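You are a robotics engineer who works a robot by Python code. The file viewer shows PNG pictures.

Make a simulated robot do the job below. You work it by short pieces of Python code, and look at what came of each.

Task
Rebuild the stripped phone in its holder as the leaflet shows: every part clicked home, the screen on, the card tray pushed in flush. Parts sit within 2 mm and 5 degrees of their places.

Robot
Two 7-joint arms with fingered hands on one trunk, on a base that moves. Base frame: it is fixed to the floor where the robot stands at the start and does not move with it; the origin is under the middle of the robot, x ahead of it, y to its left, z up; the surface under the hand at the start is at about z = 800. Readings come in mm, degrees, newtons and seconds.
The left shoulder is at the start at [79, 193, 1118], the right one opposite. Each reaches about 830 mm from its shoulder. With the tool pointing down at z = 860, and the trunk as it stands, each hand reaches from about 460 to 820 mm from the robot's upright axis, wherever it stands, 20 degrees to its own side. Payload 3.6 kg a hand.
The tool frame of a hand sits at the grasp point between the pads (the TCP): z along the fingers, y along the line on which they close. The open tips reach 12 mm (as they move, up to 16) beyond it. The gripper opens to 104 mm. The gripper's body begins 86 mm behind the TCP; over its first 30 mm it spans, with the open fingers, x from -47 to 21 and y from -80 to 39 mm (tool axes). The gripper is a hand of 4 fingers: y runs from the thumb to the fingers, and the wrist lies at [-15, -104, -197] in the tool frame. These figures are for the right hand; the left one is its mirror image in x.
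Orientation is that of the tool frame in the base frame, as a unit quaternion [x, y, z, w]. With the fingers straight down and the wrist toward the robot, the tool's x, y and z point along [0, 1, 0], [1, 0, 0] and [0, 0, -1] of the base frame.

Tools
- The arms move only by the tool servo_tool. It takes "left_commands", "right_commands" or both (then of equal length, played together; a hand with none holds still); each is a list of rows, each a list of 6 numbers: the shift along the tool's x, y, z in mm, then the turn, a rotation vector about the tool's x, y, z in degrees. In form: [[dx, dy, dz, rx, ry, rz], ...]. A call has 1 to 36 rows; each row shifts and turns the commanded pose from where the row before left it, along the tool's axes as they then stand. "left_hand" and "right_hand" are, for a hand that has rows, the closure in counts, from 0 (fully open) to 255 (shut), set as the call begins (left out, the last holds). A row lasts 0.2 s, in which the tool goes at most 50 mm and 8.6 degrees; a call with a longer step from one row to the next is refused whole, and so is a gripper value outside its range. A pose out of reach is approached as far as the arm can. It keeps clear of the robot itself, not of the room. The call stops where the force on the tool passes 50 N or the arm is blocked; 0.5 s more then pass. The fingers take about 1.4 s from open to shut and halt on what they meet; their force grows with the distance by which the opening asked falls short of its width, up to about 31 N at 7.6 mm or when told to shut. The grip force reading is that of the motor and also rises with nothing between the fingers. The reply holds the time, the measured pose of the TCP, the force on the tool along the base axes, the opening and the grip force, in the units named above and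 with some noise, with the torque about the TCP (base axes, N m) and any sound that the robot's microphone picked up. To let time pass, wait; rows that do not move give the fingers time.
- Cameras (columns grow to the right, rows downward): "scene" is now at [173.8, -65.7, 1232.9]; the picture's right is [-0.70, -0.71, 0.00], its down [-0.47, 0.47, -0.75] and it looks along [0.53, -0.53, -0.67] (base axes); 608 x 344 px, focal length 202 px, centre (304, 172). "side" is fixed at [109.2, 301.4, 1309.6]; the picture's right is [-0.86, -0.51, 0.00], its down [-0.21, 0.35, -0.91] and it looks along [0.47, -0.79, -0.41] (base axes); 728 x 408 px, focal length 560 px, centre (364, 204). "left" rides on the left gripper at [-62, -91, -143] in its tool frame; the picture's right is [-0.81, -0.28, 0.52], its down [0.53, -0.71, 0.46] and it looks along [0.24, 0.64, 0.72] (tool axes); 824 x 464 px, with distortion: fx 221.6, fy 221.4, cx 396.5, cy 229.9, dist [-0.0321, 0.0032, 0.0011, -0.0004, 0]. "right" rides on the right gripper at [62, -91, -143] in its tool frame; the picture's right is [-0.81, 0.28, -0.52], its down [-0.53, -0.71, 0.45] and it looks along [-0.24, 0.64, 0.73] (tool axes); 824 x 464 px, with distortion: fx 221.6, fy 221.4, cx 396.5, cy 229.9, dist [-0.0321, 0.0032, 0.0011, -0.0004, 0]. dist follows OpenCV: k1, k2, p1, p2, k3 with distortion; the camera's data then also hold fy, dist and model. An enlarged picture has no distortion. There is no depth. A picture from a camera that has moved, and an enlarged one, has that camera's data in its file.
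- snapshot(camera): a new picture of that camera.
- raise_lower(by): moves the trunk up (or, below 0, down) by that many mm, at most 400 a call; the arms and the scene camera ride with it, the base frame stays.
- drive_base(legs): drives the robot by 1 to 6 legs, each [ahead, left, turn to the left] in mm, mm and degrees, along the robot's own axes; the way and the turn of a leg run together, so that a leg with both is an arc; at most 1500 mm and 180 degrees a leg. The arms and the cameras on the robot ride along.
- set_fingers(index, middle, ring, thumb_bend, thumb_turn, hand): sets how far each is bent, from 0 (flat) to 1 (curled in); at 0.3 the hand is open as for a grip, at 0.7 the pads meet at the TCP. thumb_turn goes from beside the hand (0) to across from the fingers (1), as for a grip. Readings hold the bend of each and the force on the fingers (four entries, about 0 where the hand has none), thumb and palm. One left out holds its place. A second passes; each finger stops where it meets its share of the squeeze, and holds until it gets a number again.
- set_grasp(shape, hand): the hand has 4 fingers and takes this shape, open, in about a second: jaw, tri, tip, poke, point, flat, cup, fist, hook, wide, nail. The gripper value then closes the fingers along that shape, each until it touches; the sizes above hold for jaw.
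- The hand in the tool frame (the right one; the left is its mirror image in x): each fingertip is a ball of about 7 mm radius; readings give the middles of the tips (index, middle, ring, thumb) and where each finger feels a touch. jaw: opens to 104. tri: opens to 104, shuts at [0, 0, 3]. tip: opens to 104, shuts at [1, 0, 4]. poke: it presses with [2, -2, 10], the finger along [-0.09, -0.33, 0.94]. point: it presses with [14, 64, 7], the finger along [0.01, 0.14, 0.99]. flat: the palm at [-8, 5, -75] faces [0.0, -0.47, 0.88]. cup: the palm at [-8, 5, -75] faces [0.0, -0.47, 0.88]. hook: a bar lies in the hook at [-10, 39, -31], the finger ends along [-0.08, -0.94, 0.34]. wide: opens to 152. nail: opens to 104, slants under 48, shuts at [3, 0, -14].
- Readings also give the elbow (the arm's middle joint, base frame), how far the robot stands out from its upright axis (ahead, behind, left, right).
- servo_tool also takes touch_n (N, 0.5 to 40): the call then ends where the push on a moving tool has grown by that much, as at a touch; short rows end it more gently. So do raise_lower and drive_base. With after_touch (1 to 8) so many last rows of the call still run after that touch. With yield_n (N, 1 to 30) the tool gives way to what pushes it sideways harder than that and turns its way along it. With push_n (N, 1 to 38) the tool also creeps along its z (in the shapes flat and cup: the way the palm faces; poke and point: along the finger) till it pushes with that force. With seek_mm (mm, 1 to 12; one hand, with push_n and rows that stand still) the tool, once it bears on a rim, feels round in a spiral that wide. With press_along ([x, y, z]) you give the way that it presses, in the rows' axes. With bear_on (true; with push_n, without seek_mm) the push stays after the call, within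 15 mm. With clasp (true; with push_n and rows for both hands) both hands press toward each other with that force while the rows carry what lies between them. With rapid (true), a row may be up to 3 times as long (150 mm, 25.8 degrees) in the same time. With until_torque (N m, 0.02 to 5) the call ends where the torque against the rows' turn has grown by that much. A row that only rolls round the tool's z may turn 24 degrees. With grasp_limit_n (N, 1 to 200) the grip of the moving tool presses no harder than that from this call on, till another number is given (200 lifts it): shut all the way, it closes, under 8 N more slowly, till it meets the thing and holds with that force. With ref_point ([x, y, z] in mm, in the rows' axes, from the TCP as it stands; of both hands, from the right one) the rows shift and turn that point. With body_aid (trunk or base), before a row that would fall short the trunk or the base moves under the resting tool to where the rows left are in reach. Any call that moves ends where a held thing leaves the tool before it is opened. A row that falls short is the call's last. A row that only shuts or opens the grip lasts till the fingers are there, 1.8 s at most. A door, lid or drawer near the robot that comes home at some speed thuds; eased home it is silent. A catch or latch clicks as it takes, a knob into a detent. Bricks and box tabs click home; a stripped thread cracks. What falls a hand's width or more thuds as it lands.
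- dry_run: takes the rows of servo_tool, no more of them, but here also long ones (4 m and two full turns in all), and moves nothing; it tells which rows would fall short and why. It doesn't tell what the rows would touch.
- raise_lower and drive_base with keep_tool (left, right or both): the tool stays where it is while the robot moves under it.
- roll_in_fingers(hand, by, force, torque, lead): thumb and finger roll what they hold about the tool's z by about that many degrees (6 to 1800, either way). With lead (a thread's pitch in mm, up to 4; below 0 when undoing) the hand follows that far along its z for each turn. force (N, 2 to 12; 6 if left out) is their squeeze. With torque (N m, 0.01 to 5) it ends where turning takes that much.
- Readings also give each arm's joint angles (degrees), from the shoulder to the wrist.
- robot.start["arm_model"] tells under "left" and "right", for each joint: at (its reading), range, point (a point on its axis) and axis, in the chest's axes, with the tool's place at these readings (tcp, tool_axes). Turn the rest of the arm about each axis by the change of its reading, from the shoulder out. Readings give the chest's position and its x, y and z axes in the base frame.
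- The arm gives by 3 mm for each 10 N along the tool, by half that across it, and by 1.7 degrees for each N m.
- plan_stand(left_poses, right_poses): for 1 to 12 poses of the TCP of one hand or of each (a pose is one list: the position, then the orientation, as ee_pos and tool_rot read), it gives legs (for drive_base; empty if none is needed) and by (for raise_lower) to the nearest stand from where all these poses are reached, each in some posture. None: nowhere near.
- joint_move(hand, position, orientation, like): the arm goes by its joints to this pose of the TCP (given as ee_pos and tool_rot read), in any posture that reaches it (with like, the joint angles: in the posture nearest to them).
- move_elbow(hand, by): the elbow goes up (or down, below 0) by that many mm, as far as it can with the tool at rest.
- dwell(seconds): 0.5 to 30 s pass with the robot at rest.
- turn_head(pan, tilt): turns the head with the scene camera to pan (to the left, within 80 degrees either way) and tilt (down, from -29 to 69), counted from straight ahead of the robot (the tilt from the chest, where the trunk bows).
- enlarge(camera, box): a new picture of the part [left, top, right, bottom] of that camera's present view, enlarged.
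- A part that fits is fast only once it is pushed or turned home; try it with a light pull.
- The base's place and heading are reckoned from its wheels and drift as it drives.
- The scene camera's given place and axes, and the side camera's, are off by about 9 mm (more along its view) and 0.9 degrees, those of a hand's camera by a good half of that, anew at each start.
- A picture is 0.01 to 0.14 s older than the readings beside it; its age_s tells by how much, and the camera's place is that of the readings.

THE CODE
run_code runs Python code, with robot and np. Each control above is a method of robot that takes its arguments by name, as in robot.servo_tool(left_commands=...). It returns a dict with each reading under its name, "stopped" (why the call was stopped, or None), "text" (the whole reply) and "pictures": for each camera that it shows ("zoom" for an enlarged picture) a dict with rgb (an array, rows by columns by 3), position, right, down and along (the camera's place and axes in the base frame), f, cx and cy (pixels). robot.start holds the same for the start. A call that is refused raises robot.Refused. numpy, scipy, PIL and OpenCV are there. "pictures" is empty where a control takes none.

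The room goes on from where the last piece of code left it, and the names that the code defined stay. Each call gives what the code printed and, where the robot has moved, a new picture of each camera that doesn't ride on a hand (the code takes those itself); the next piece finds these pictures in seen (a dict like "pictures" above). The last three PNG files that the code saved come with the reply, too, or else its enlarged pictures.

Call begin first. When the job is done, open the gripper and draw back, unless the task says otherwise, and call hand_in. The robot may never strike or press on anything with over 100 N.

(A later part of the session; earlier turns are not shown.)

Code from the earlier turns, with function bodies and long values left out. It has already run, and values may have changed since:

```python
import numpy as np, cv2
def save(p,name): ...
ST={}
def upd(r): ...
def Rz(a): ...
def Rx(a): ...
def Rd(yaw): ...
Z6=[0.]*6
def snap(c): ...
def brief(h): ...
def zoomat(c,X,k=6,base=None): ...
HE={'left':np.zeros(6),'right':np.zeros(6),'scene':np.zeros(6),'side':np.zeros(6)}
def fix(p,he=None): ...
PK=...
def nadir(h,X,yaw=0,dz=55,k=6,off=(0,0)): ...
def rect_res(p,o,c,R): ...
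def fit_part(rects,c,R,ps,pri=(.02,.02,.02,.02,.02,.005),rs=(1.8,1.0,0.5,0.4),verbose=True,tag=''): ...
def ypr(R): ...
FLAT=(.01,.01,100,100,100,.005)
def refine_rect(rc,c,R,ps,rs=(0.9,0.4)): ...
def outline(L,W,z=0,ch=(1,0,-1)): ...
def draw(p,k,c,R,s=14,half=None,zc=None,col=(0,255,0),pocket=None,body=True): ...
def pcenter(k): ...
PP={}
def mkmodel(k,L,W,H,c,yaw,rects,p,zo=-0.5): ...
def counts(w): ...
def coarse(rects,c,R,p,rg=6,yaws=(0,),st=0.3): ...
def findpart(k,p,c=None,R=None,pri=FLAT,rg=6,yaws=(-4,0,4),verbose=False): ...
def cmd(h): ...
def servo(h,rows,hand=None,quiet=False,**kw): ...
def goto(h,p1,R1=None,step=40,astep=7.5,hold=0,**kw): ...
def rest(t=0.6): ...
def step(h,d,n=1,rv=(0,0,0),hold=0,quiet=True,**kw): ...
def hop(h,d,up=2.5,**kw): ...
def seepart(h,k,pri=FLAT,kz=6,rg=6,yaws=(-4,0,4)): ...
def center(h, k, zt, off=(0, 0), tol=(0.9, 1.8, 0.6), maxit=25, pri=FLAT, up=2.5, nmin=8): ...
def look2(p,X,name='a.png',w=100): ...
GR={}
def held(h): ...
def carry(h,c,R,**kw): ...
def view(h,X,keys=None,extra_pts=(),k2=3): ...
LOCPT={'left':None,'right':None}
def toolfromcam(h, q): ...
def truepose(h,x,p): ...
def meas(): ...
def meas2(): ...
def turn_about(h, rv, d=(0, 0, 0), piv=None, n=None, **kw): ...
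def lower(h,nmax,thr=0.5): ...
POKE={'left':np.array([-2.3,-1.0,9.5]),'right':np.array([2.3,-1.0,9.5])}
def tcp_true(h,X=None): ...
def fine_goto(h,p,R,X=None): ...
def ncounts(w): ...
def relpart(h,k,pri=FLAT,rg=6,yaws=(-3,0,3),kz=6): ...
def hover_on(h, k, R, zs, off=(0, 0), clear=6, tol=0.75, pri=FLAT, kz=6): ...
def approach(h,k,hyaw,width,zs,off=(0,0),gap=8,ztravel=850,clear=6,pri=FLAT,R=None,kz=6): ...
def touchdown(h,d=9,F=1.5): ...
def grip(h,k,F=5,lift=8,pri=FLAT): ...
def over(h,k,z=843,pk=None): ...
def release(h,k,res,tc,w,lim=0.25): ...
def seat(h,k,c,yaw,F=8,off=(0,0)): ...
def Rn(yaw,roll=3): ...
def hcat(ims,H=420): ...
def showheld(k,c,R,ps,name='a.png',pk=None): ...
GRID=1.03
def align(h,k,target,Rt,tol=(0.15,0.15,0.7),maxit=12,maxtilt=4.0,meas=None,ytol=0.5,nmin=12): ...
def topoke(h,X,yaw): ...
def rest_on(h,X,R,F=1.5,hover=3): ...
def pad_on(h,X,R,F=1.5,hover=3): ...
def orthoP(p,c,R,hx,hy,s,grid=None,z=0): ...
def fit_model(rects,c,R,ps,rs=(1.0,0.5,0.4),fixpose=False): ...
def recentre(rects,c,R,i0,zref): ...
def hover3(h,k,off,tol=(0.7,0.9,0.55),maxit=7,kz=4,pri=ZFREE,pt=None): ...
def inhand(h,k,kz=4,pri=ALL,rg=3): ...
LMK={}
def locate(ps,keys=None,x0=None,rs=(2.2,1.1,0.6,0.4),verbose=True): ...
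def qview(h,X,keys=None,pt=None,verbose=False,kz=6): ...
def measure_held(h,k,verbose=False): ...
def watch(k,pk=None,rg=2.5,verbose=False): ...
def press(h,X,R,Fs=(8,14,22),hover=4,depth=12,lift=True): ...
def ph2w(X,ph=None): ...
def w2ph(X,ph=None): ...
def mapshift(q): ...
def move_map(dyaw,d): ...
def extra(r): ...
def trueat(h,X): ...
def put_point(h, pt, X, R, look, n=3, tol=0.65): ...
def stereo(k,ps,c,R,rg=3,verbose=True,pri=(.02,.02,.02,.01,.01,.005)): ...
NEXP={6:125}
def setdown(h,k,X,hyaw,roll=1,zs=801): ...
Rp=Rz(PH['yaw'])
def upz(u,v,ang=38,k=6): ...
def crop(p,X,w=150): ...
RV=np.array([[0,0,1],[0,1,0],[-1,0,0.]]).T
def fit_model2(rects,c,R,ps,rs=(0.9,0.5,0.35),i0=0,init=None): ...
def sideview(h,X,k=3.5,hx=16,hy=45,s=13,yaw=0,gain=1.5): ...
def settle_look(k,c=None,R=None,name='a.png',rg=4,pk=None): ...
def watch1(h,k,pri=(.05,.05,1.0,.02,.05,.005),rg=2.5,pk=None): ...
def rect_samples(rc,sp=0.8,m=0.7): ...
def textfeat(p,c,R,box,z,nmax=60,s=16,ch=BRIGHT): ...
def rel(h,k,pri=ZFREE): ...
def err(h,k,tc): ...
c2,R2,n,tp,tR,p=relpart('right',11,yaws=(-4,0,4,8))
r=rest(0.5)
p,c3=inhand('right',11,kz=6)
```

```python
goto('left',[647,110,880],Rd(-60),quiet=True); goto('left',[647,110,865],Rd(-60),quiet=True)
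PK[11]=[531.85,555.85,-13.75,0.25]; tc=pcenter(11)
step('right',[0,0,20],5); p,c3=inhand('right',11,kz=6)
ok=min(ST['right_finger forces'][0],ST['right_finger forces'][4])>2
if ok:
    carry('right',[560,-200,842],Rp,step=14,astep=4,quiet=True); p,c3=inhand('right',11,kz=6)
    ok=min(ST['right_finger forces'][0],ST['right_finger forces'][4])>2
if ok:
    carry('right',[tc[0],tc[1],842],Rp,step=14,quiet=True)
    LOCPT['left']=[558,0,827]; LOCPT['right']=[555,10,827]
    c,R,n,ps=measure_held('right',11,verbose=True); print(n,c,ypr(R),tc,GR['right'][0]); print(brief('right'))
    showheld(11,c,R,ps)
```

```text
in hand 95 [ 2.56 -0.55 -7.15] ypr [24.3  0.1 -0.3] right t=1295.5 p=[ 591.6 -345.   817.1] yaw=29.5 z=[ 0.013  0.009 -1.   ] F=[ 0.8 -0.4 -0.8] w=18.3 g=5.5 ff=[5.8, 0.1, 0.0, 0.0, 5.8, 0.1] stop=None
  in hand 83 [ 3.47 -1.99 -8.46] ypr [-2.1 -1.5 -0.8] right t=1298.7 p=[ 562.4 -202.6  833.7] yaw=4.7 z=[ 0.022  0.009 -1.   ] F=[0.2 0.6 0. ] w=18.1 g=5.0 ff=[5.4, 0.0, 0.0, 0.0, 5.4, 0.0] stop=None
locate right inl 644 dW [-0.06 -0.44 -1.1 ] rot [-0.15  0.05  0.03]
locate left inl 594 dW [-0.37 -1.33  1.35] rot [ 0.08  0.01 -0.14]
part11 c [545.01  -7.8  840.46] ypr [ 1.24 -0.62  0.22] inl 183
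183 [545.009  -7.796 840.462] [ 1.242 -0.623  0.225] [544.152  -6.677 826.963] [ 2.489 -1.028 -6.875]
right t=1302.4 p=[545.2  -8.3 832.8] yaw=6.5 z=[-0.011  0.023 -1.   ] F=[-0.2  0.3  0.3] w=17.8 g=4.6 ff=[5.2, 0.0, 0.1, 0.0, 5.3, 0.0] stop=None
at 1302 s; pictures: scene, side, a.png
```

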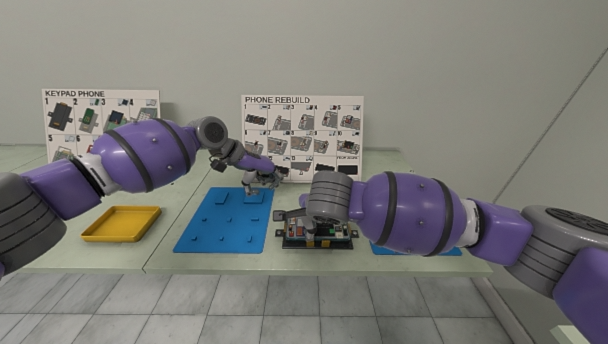

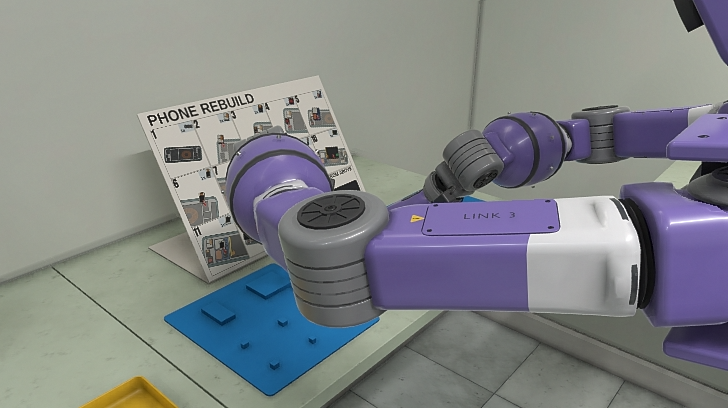

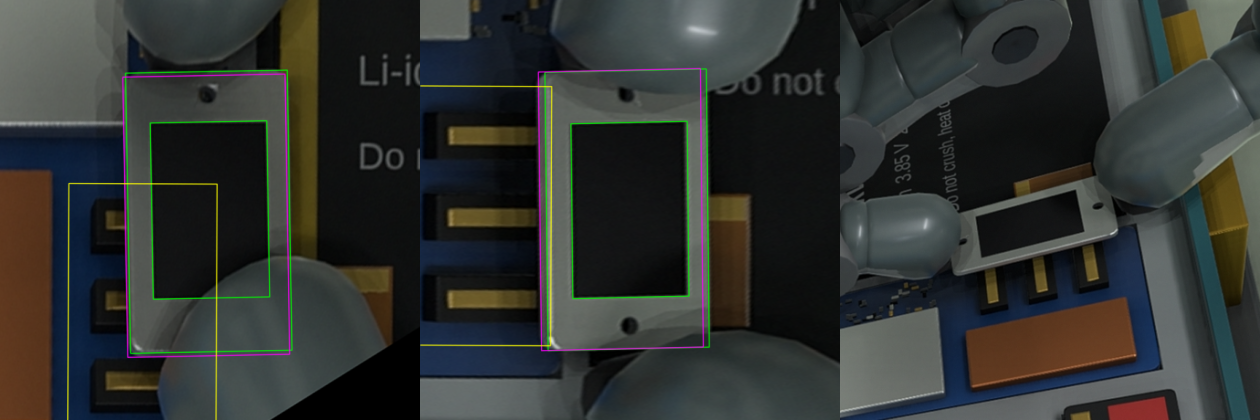

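```python
NEXP[11]=180
res=align('right',11,[tc[0],tc[1],835],Rp,tol=(0.5,0.5,0.7),maxtilt=1.5,ytol=0.8,maxit=5)
if res: res=align('right',11,[tc[0],tc[1],832.1],Rp,tol=(0.3,0.3,0.55),maxtilt=2,ytol=0.8,maxit=6)
if res: showheld(11,*res)
print(brief('right'))
```

```text
0:n183 e[-0.85  1.21 -5.  ] r[-0.3  0.6 -1.5] ff5.2,5.2 gz-6.9
 1:n177 e[0.12 1.16 0.  ] r[-0.3  0.6 -0.1] ff5.2,5.2 gz-6.8
 2:n177 e[0.12 0.11 0.03] r[-0.3  0.7 -0.1] ff5.2,5.3 gz-6.8
ok
 0:n178 e[ 0.14  0.14 -2.87] r[-0.3  0.7 -0.1] ff5.2,5.2 gz-6.8
 1:n176 e[0.06 0.12 0.81] r[-0.1  0.7 -0.1] ff5.2,5.2 gz-6.8
 2:n176 e[-0.97 -0.83 -0.71] r[ 0.  -2.9 -1.8] ff5.7,5.8 gz-7.3
 3:n181 e[-0.12  0.52  0.01] r[-0.3  0.5  0.2] ff5.7,5.6 gz-7.3
 4:n177 e[-0.24 -0.09 -0.05] r[1.1 0.5 0.2] ff5.7,5.7 gz-7.3
ok
right t=1309.8 p=[543.8  -8.6 825. ] yaw=2.9 z=[ 0.052  0.005 -0.999] F=[0.7 0.2 0.9] w=18.8 g=5.4 ff=[5.7, 0.0, 0.0, 0.0, 5.7, 0.0] stop=None
at 1310 s; pictures: scene, side, a.png
```

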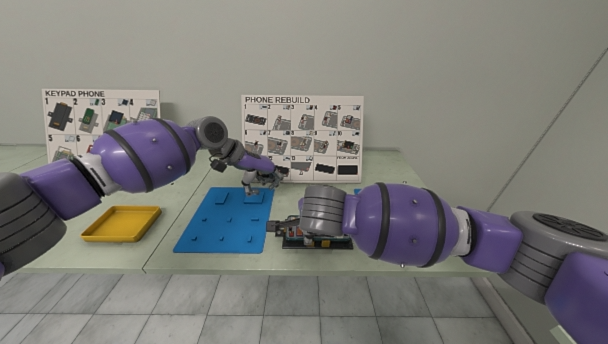

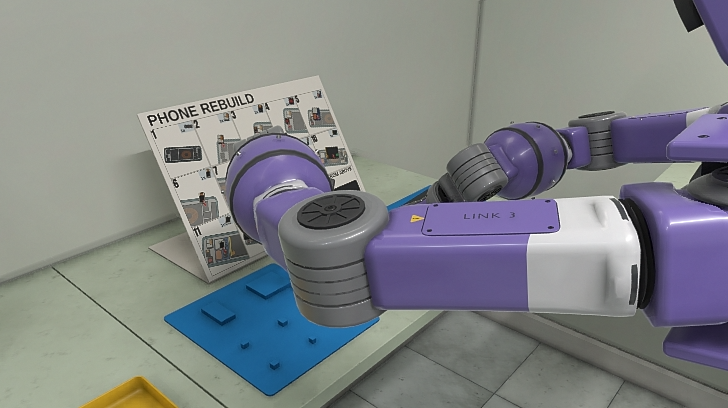

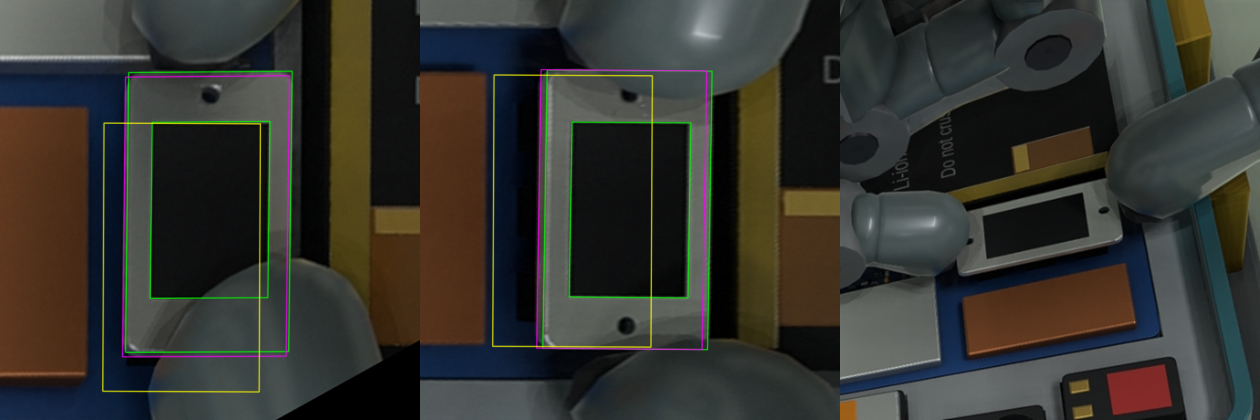

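```python
step('right',[0,0,1.03],1)
e,dr,res=err('right',11,tc)
if np.abs(e[:2]).max()>0.55: step('right',[np.round(e[0])*GRID,np.round(e[1])*GRID,0],1); e,dr,res=err('right',11,tc)
if np.abs(e[:2]).max()<0.6 and abs(dr[2])<1.5:
    servo('right',[Z6]*4,hand=ncounts(ST['right_width']+6),quiet=True); print(brief('right')); out=settle_look(11,c=tc+[0,0,3])
```

```text
n177 e[ -0.07  -0.21 831.93] r[1.17 0.52 0.17] ff[5.7, 0.1, 0.0, 0.1, 5.7, 0.1] F[-0.1 -0.3  0. ] gz-7.28
right t=1312.1 p=[543.5  -9.9 826.1] yaw=2.9 z=[ 0.052  0.005 -0.999] F=[ 0.5 -1.1  0.2] w=25.2 g=0.1 ff=[0.1, 0.0, 0.1, 0.1, 0.0, 0.1] stop=None
part11 c [544.24  -6.7  829.74] ypr [-0.73 -0.42 -0.65] inl 223
bottom centre - pocket [ 0.09 -0.03  1.98] ypr [-0.5 -0.4 -0.7]
at 1313 s; pictures: scene, side, a.png
```

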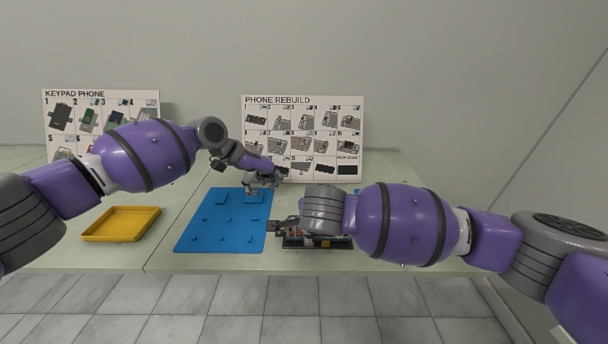

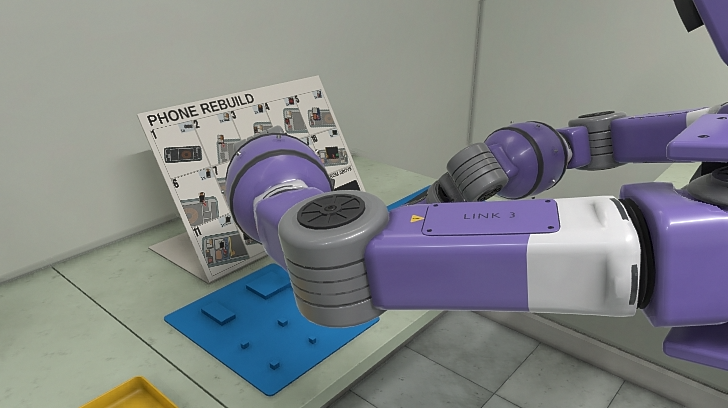

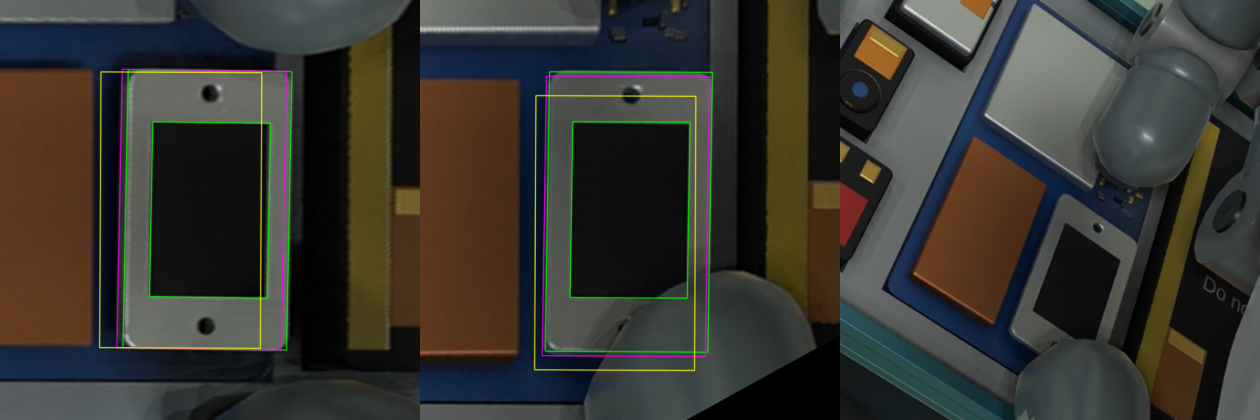

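```python
PP[11]=(out[0],out[1]); X=PP[11][0].copy()
POKE['right']=np.array([2.6,0.8,9.5])
topoke('right',X,0)
press('right',X,Rd(0)@Rx(-10)); print(ST.get('right_touch'))
step('right',[10,-20,8],2)
c,R,ps=watch(11); print(c); showheld(11,c,R,ps)
```

```text
right t=1322.8 p=[543.2 -10.8 841.4] yaw=-0.4 z=[ 0.174  0.003 -0.985] F=[-0.8 -0.1  0.2] w=0.0 g=0.1 ff=[1.2, 0.0, 0.1, 0.0, 0.1, 0.0] stop=stopped in row 14 (right hand): the force on the tool changed by as much as heard: snap | 
SNAP
[[5.5, 5.5, 11.9], None, None, None]
  n 257 off [-0.05 -0.05  1.98] ypr [-0.5 -0.4 -0.6] ff 0.0 0.1
[544.092  -6.719 829.745]
at 1325 s; pictures: scene, side, a.png
```

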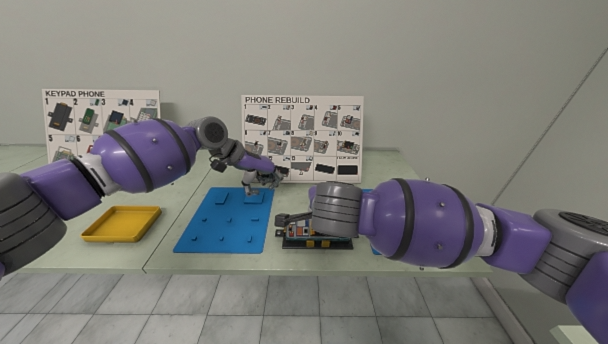

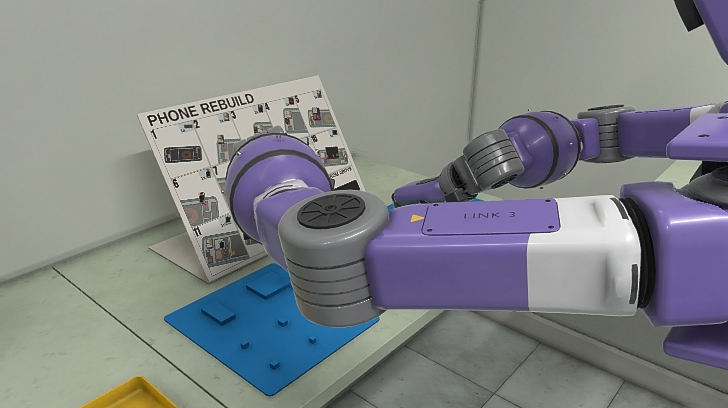

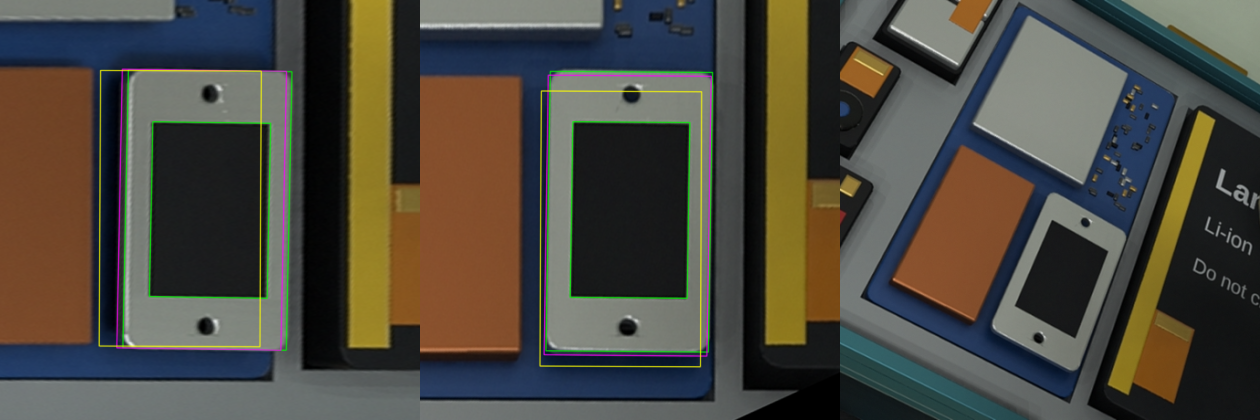

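```python
LMK[11]=PP[11]
goto('right',[580,-120,900],Rd(0),quiet=True); goto('right',[600,-260,900],Rd(0),quiet=True)
upd(robot.set_grasp(shape='tip',hand='right')); servo('right',[Z6]*3,hand=40,quiet=True)
goto('left',[640,60,890],Rd(0),quiet=True)
Xp=np.array([558,-36.5,829.]); LOCPT['left']=[558,-36,827]
OV=[]
for off,yaw in(((-50,0),0),((-110,0),0),((-60,70),-25),((-60,-60),20)):
    nadir('left',Xp,yaw,dz=55,off=off); a=snap('left')
    ps=[zoomat('left',[558,v,829],3.5,a) for v in(20,-36,-95)]
    x=locate(ps,[],verbose=True); OV.append([fix(p,HE['left']+x) for p in ps]+[fix(zoomat('left',Xp,1.7,a),HE['left']+x)])
def mosaic(ps,c,R,hx,hy,s,grid=None):
    out=None
    for p in ps:
        im=orthoP(p,np.array(c,float),R,hx,hy,s); m=cv2.erode((im.max(2)>0).astype(np.uint8),np.ones((7,7)))>0
        if out is None: out=im.copy()
        else: out[m]=im[m]
    if grid:
        for x in np.arange(-(hx//grid)*grid,hx,grid): r=int((hx-x)*s); out[r,::3]=(255,255,0); cv2.putText(out,'%g'%x,(2,r-2),0,0.4,(255,255,255),1)
        for y in np.arange(-(hy//grid)*grid,hy,grid): cl=int((hy-y)*s); out[::3,cl]=(255,255,0); cv2.putText(out,'%g'%y,(cl+2,12),0,0.4,(255,255,255),1)
    return out
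save(mosaic(OV[0][::-1],ph2w([558,-36.5,831.3]),Rp,52,115,6,10),'a.png')
```

```text
locate left inl 1961 dW [ 0.02 -0.92 -1.01] rot [ 0.22  0.23 -0.01]
locate left inl 2289 dW [ 0.94 -0.29  0.42] rot [0.13 0.19 0.06]
locate left inl 1673 dW [ 1.56 -0.08  0.59] rot [0.09 0.13 0.02]
locate left inl 2110 dW [-0.35 -1.02  0.25] rot [-0.01  0.14  0.16]
at 1340 s; pictures: scene, side, a.png
```

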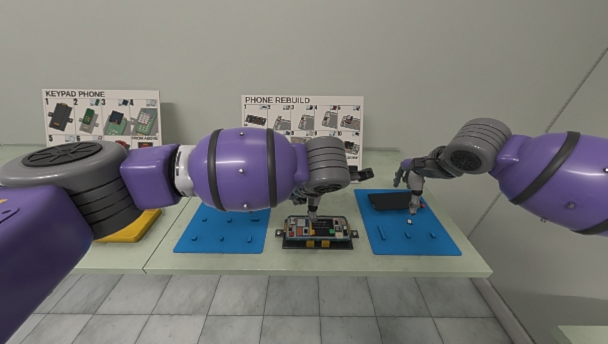

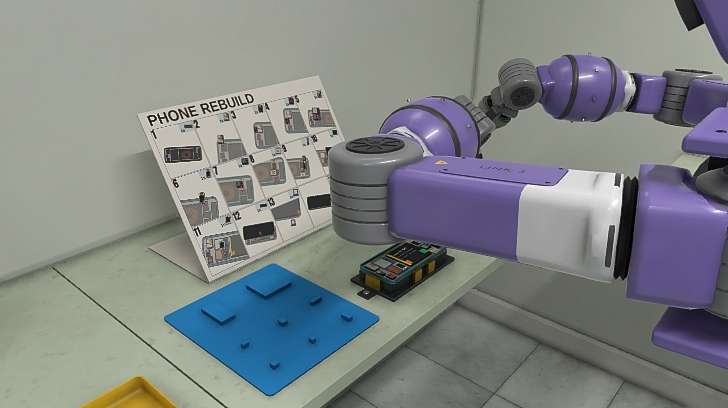

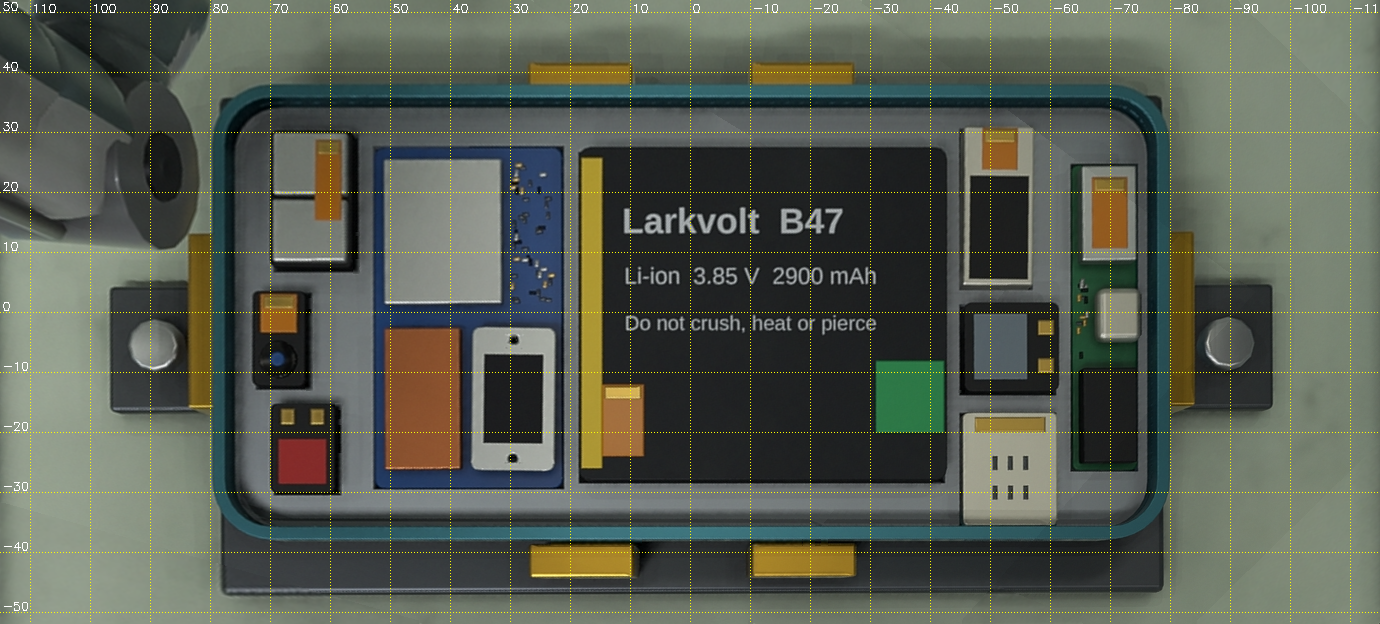

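```python
PC=ph2w([558,-36.5,831.3]); allp=[p for o in OV for p in o[:3]]
for z in(-2,-4,-6):
    ims=[np.hstack([mosaic(o[:3][::-1],PC+Rp@[x,y,z],Rp,8,13,10) for x,y in((-40,18),(40,-18),(0,82),(0,-82))]) for o in OV]
    save(np.vstack(ims),f'z{-z}.png')
```

```text
at 1340 s; pictures: z2.png, z4.png, z6.png
```

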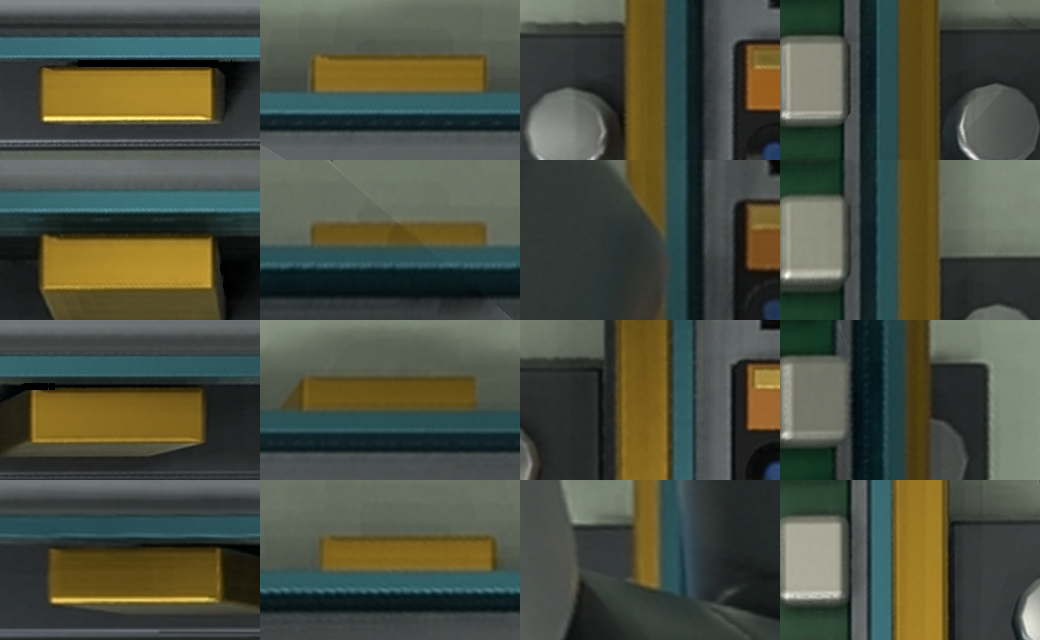

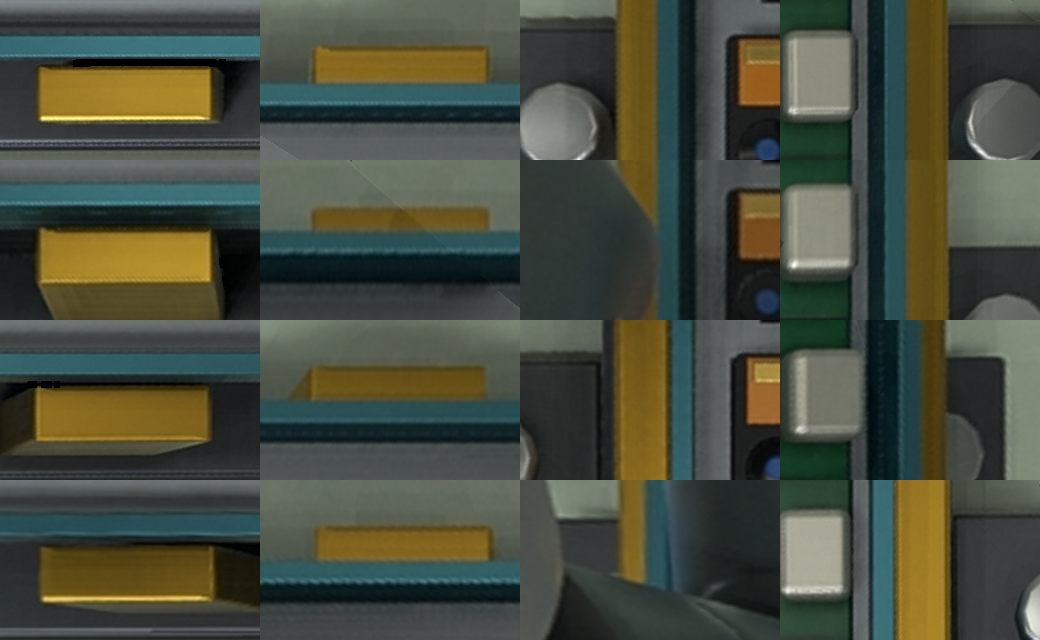

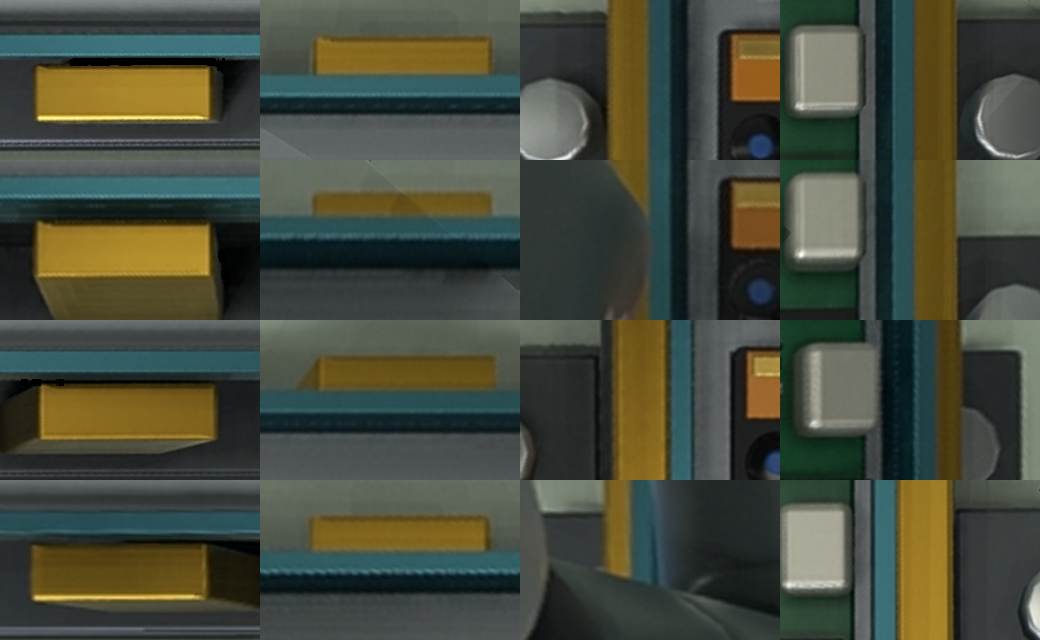

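```python
goto('left',[600,80,900],Rd(0),quiet=True)
XS=np.array([670,-285,815.])
SV=[]
for off,yaw,dz in(((-70,20),0,60),((-130,0),0,45),((-90,-70),25,55)):
    nadir('right',XS,yaw,dz=dz,off=off); a=snap('right')
    SV.append([fix(zoomat('right',XS+[0,v,0],3,a)) for v in(55,0,-55)]+[fix(zoomat('right',XS,1.5,a))])
    print(brief('right'))
save(np.vstack([mosaic(o[::-1],XS,np.eye(3),48,95,6,10) for o in SV[:2]]),'a.png')
goto('right',[590,-330,850],Rd(0)@Rx(-45),quiet=True); rest(); print(brief('right'))
q=fix(zoomat('right',XS+[-35,40,0],4)); save(q,'b.png'); print(q['position'])
```

```text
right t=1343.3 p=[ 691.2 -325.2  873.6] yaw=-0.1 z=[ 0.003  0.    -1.   ] F=[-0.4  0.6  0.4] w=87.9 g=0.1 ff=[0.1, 0.1, 0.1, 0.0, 0.0, 0.0] stop=None
right t=1344.7 p=[ 630.3 -344.2  859.1] yaw=-0.1 z=[ 0.  0. -1.] F=[-0.1  0.4  0.3] w=87.9 g=0.0 ff=[0.0, 0.1, 0.1, 0.0, 0.0, 0.0] stop=None
right t=1346.6 p=[ 689.4 -375.   871.4] yaw=25.2 z=[ 0.  0. -1.] F=[-0.5 -0.1 -0.5] w=87.9 g=0.1 ff=[0.0, 0.1, 0.1, 0.1, 0.0, 0.1] stop=None
right t=1349.7 p=[ 589.1 -331.4  851.9] yaw=0.3 z=[ 0.706  0.001 -0.708] F=[-0.4  0.2  0. ] w=87.8 g=0.0 ff=[0.0, 0.0, 0.0, 0.0, 0.1, 0.0] stop=None
[ 434.574 -264.362  892.257]
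at 1350 s; pictures: scene, side, a.png, b.png
```

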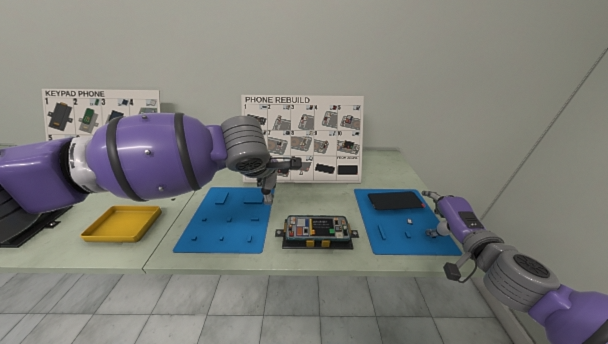

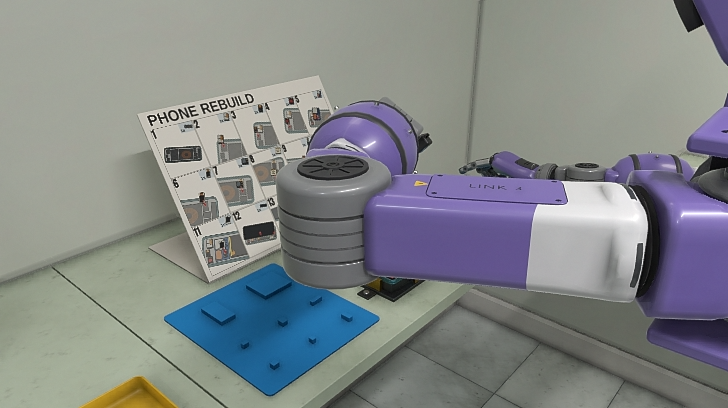

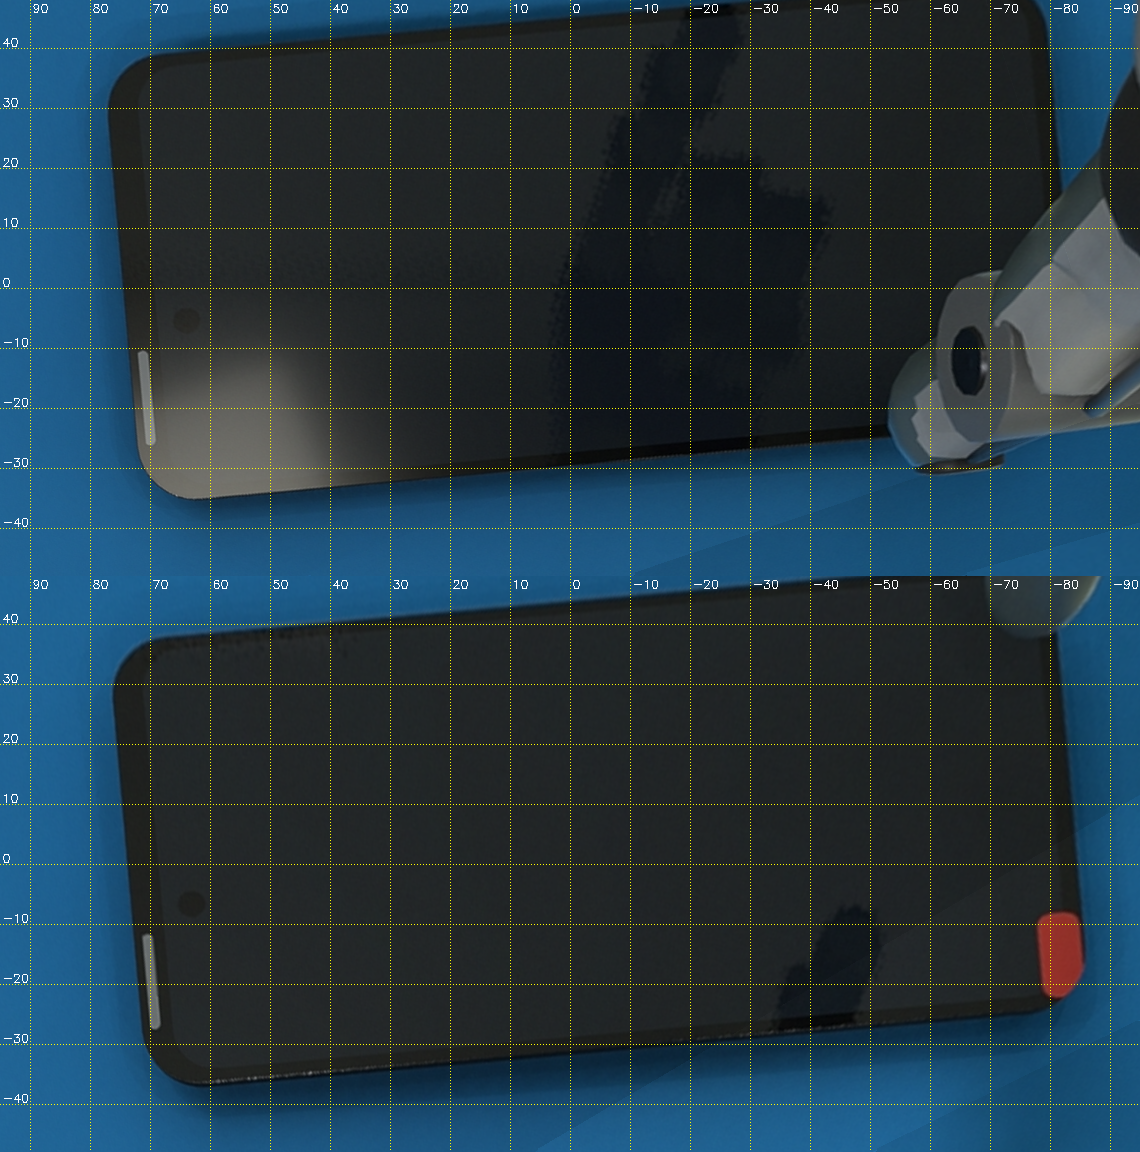

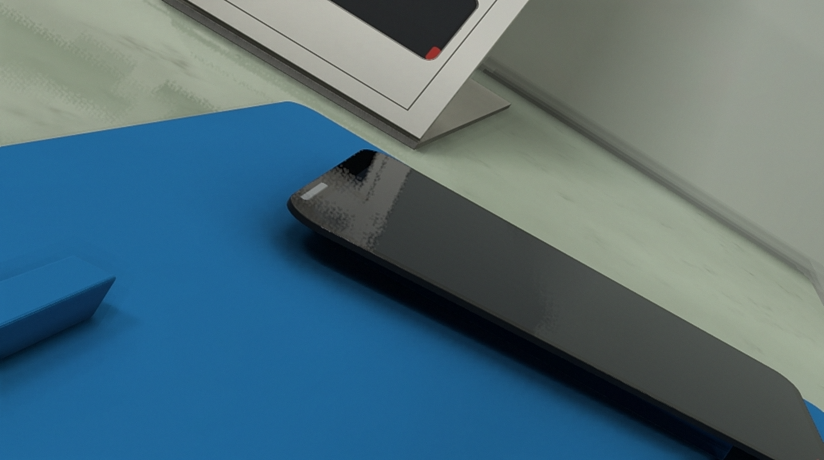

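```python
def fitview(rects,c,R,ps,pri=FLAT,rs=(2,1,0.5,0.4)): return fit_part(rects,c,R,ps,pri=pri,rs=rs,verbose=False)
Rs=Rz(5.0); c=np.array([676.5,-289.5,813.5])
ol={'r':[-37.5,37.5,-79.5,79.5],'z':0,'ch':(0.7,0,-1),'m':11,'thr':4}
for o in SV:
    c1,R1,n=fitview([ol],c,Rs,o[:3],rs=(4,2,1,0.5)); o2=refine_rect(ol,c1,R1,o[:3],rs=(1.5,0.6,0.4)); d=R1.T@(o[0]['position']-c1)
    print(np.round(c1,2),'%.2f'%ypr(R1)[0],o2['r'],'L %.2f W %.2f'%(o2['r'][1]-o2['r'][0],o2['r'][3]-o2['r'][2]),np.round([(d[0]+37)/d[2],(d[0]-37)/d[2],(d[1]+79)/d[2],(d[1]-79)/d[2]],2))
a=snap('right'); qq=[fix(zoomat('right',c1+R1@[-37,y,0],6,a)) for y in(60,0)]
save(np.vstack([np.clip(orthoP(q,c1+R1@[-37.4,y,-2],R1@RV,12,30,20,1).astype(float)*1.7,0,255) for q,y in zip(qq,(60,0))]),'a.png')
```

```text
[ 678.59 -289.21  813.5 ] 5.15 [-37.61, 37.56, -79.06, 79.47] L 75.17 W 158.53 [-0.14 -0.52  0.59 -0.21]
[ 677.89 -289.88  813.5 ] 5.03 [-38.41, 37.49, -79.53, 79.52] L 75.90 W 159.05 [-0.49 -0.89  0.55 -0.3 ]
[ 677.79 -290.58  813.5 ] 5.07 [-38.14, 37.5, -79.52, 79.51] L 75.64 W 159.03 [-0.3  -0.68  0.15 -0.66]
at 1350 s; pictures: a.png
```

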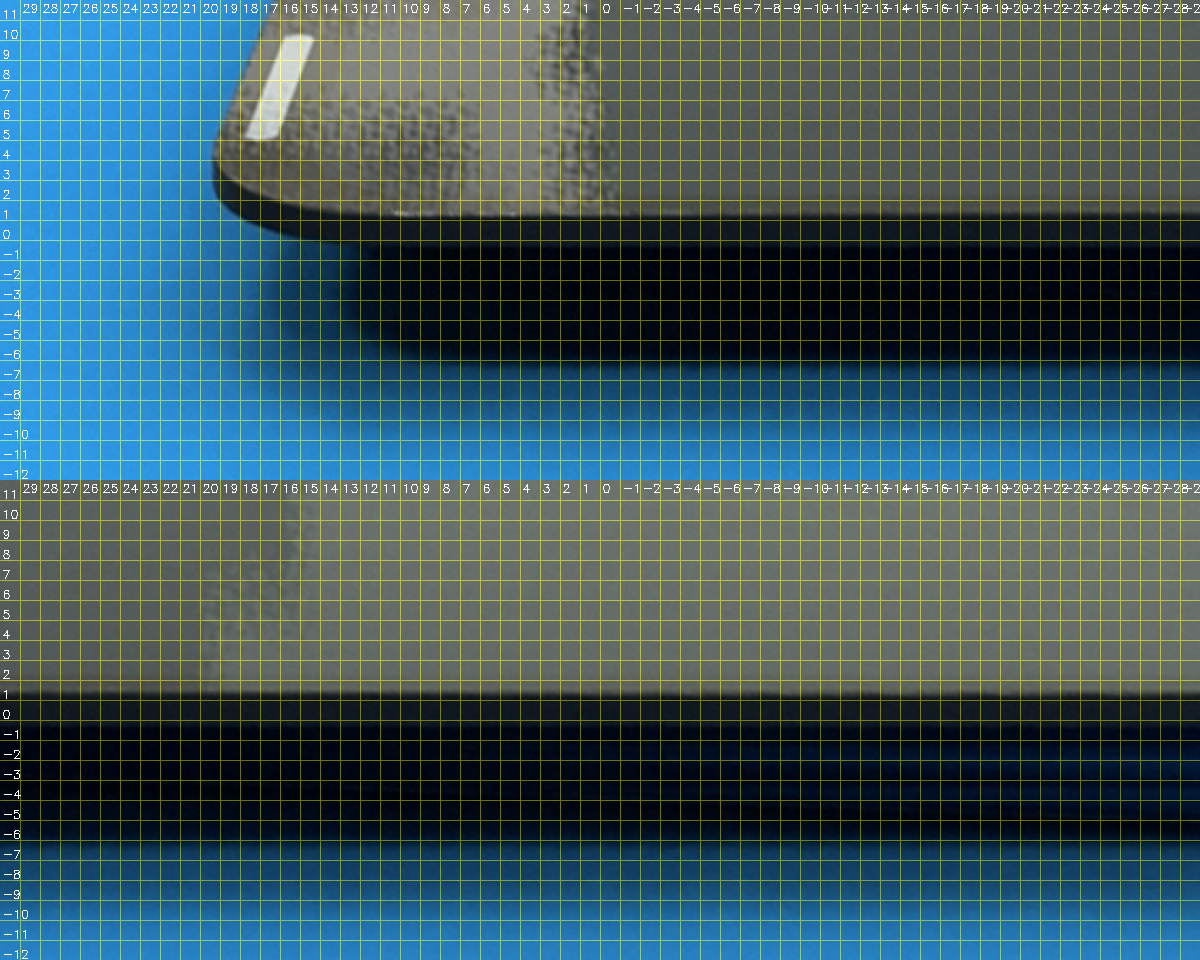

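```python
goto('right',[610,-300,890],Rd(5),quiet=True)
def meantips(h,n=4):
    T=[]
    for i in range(n): rest(0.5); T.append(ST[h+'_fingertips'])
    return np.round(np.mean(T,0),1)
for sh in('jaw','tri'):
    upd(robot.set_grasp(shape=sh,hand='right'))
    for cnt in(45,72):
        servo('right',[Z6]*4,hand=cnt,quiet=True); print(sh,cnt,ST['right_width'],meantips('right').tolist())
c=np.array([678.3,-289.9,812.9]); ol={'r':[-37.6,37.6,-79.7,79.7],'z':0,'ch':(0.7,0,-1),'m':11,'thr':4,'e':(1,2,3)}
ims=[]
for o in SV[1:]:
    c1,R1,n=fitview([ol],c,Rs,o[:3]); print(c1,ypr(R1),n)
    ims.append(np.hstack([mosaic(o[:3][::-1],c1+R1@[-24,y,0],R1,16,10,16,2) for y in(74,-74)]))
save(np.hstack(ims),'a.png')
```

```text
jaw 45 85.6 [[6.4, 49.7, 3.5], [-10.4, 49.5, 4.5], [-26.8, 49.9, -0.3], [0.2, -51.0, 2.8]]
jaw 72 73.3 [[6.7, 44.0, 4.6], [-11.7, 45.1, 3.7], [-27.0, 44.8, 0.3], [-0.2, -45.4, 3.2]]
tri 45 87.9 [[7.7, 45.0, 6.4], [-8.9, 45.9, 3.5], [-25.3, -5.6, -63.3], [0.0, -44.2, 3.8]]
tri 72 76.4 [[9.4, 45.4, 3.8], [-8.8, 43.6, 3.9], [-24.2, -7.7, -55.5], [0.0, -45.0, 3.0]]
[ 678.321 -289.895  812.9  ] [ 5.053  0.    -0.   ] 151
Traceback (most recent call last):
  File "code196", line 14, in <module>
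    ims.append(np.hstack([mosaic(o[:3][::-1],c1+R1@[-24,y,0],R1,16,10,16,2) for y in(74,-74)]))
                          ~~~~~~^^^^^^^^^^^^^^^^^^^^^^^^^^^^^^^^^^^^^^^^^^^
  File "code192", line 18, in mosaic
    for x in np.arange(-(hx//grid)*grid,hx,grid): r=int((hx-x)*s); out[r,::3]=(255,255,0); cv2.putText(out,'%g'%x,(2,r-2),0,0.4,(255,255,255),1)
                                                                   ~~~^^^^^^^
IndexError: index 512 is out of bounds for axis 0 with size 512
at 1368 s; pictures: scene, side
```

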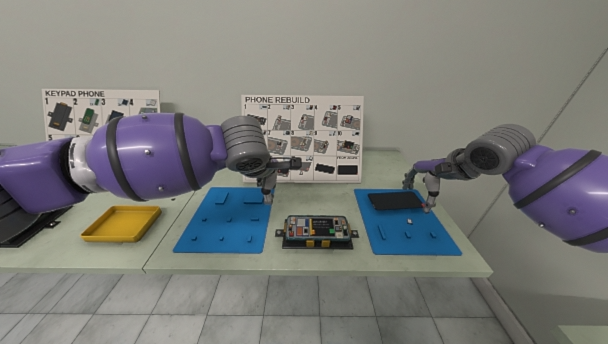

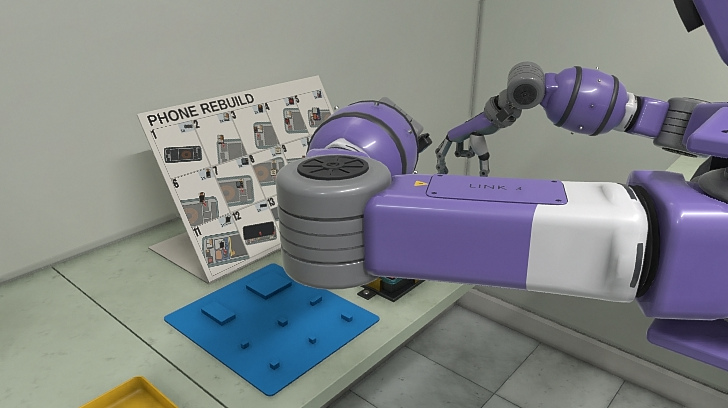

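```python
for cnt in(20,45,60,72):
    servo('right',[Z6]*5,hand=cnt,quiet=True); w=ST['right_width']; print(cnt,w,meantips('right',2).tolist(),ST['right_width'])
def mosaic(ps,c,R,hx,hy,s,grid=None):
    out=None
    for p in ps:
        im=orthoP(p,np.array(c,float),R,hx,hy,s); m=cv2.erode((im.max(2)>0).astype(np.uint8),np.ones((7,7)))>0
        if out is None: out=im.copy()
        else: out[m]=im[m]
    if grid:
        for x in np.arange(-(hx//grid)*grid,hx,grid): r=min(int((hx-x)*s),out.shape[0]-1); out[r,::3]=(255,255,0); cv2.putText(out,'%g'%x,(2,r-2),0,0.4,(255,255,255),1)
        for y in np.arange(-(hy//grid)*grid,hy,grid): cl=min(int((hy-y)*s),out.shape[1]-1); out[::3,cl]=(255,255,0); cv2.putText(out,'%g'%y,(cl+2,12),0,0.4,(255,255,255),1)
    return out
ims=[]; SC=[]
for o in SV[1:]:
    c1,R1,n=fitview([ol],c,Rs,o[:3]); print(c1,ypr(R1),n); SC.append((c1,R1))
    ims.append(np.hstack([mosaic(o[:3][::-1],c1+R1@[-24,y,0],R1,16,10,16,2) for y in(74,-74)]))
save(np.hstack(ims),'a.png')
```

```text
20 96.3 [[8.7, 55.4, 4.0], [-8.5, 55.1, 4.1], [-24.2, -7.7, -55.5], [-0.1, -55.2, 2.9]] 96.3
45 87.7 [[8.9, 50.5, 5.7], [-9.1, 50.5, 3.9], [-24.2, -7.7, -55.5], [0.2, -50.6, 2.9]] 87.7
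60 80.1 [[8.4, 46.7, 3.2], [-9.3, 46.8, 4.5], [-24.2, -7.7, -55.5], [0.4, -48.5, 3.0]] 80.1
72 77.3 [[8.1, 44.6, 4.4], [-9.0, 43.7, 4.3], [-24.2, -7.7, -55.5], [-0.2, -45.3, 2.8]] 77.3
[ 678.321 -289.895  812.9  ] [ 5.053  0.    -0.   ] 151
[ 678.086 -290.373  812.9  ] [ 5.083 -0.     0.   ] 111
at 1378 s; pictures: scene, side, a.png
```

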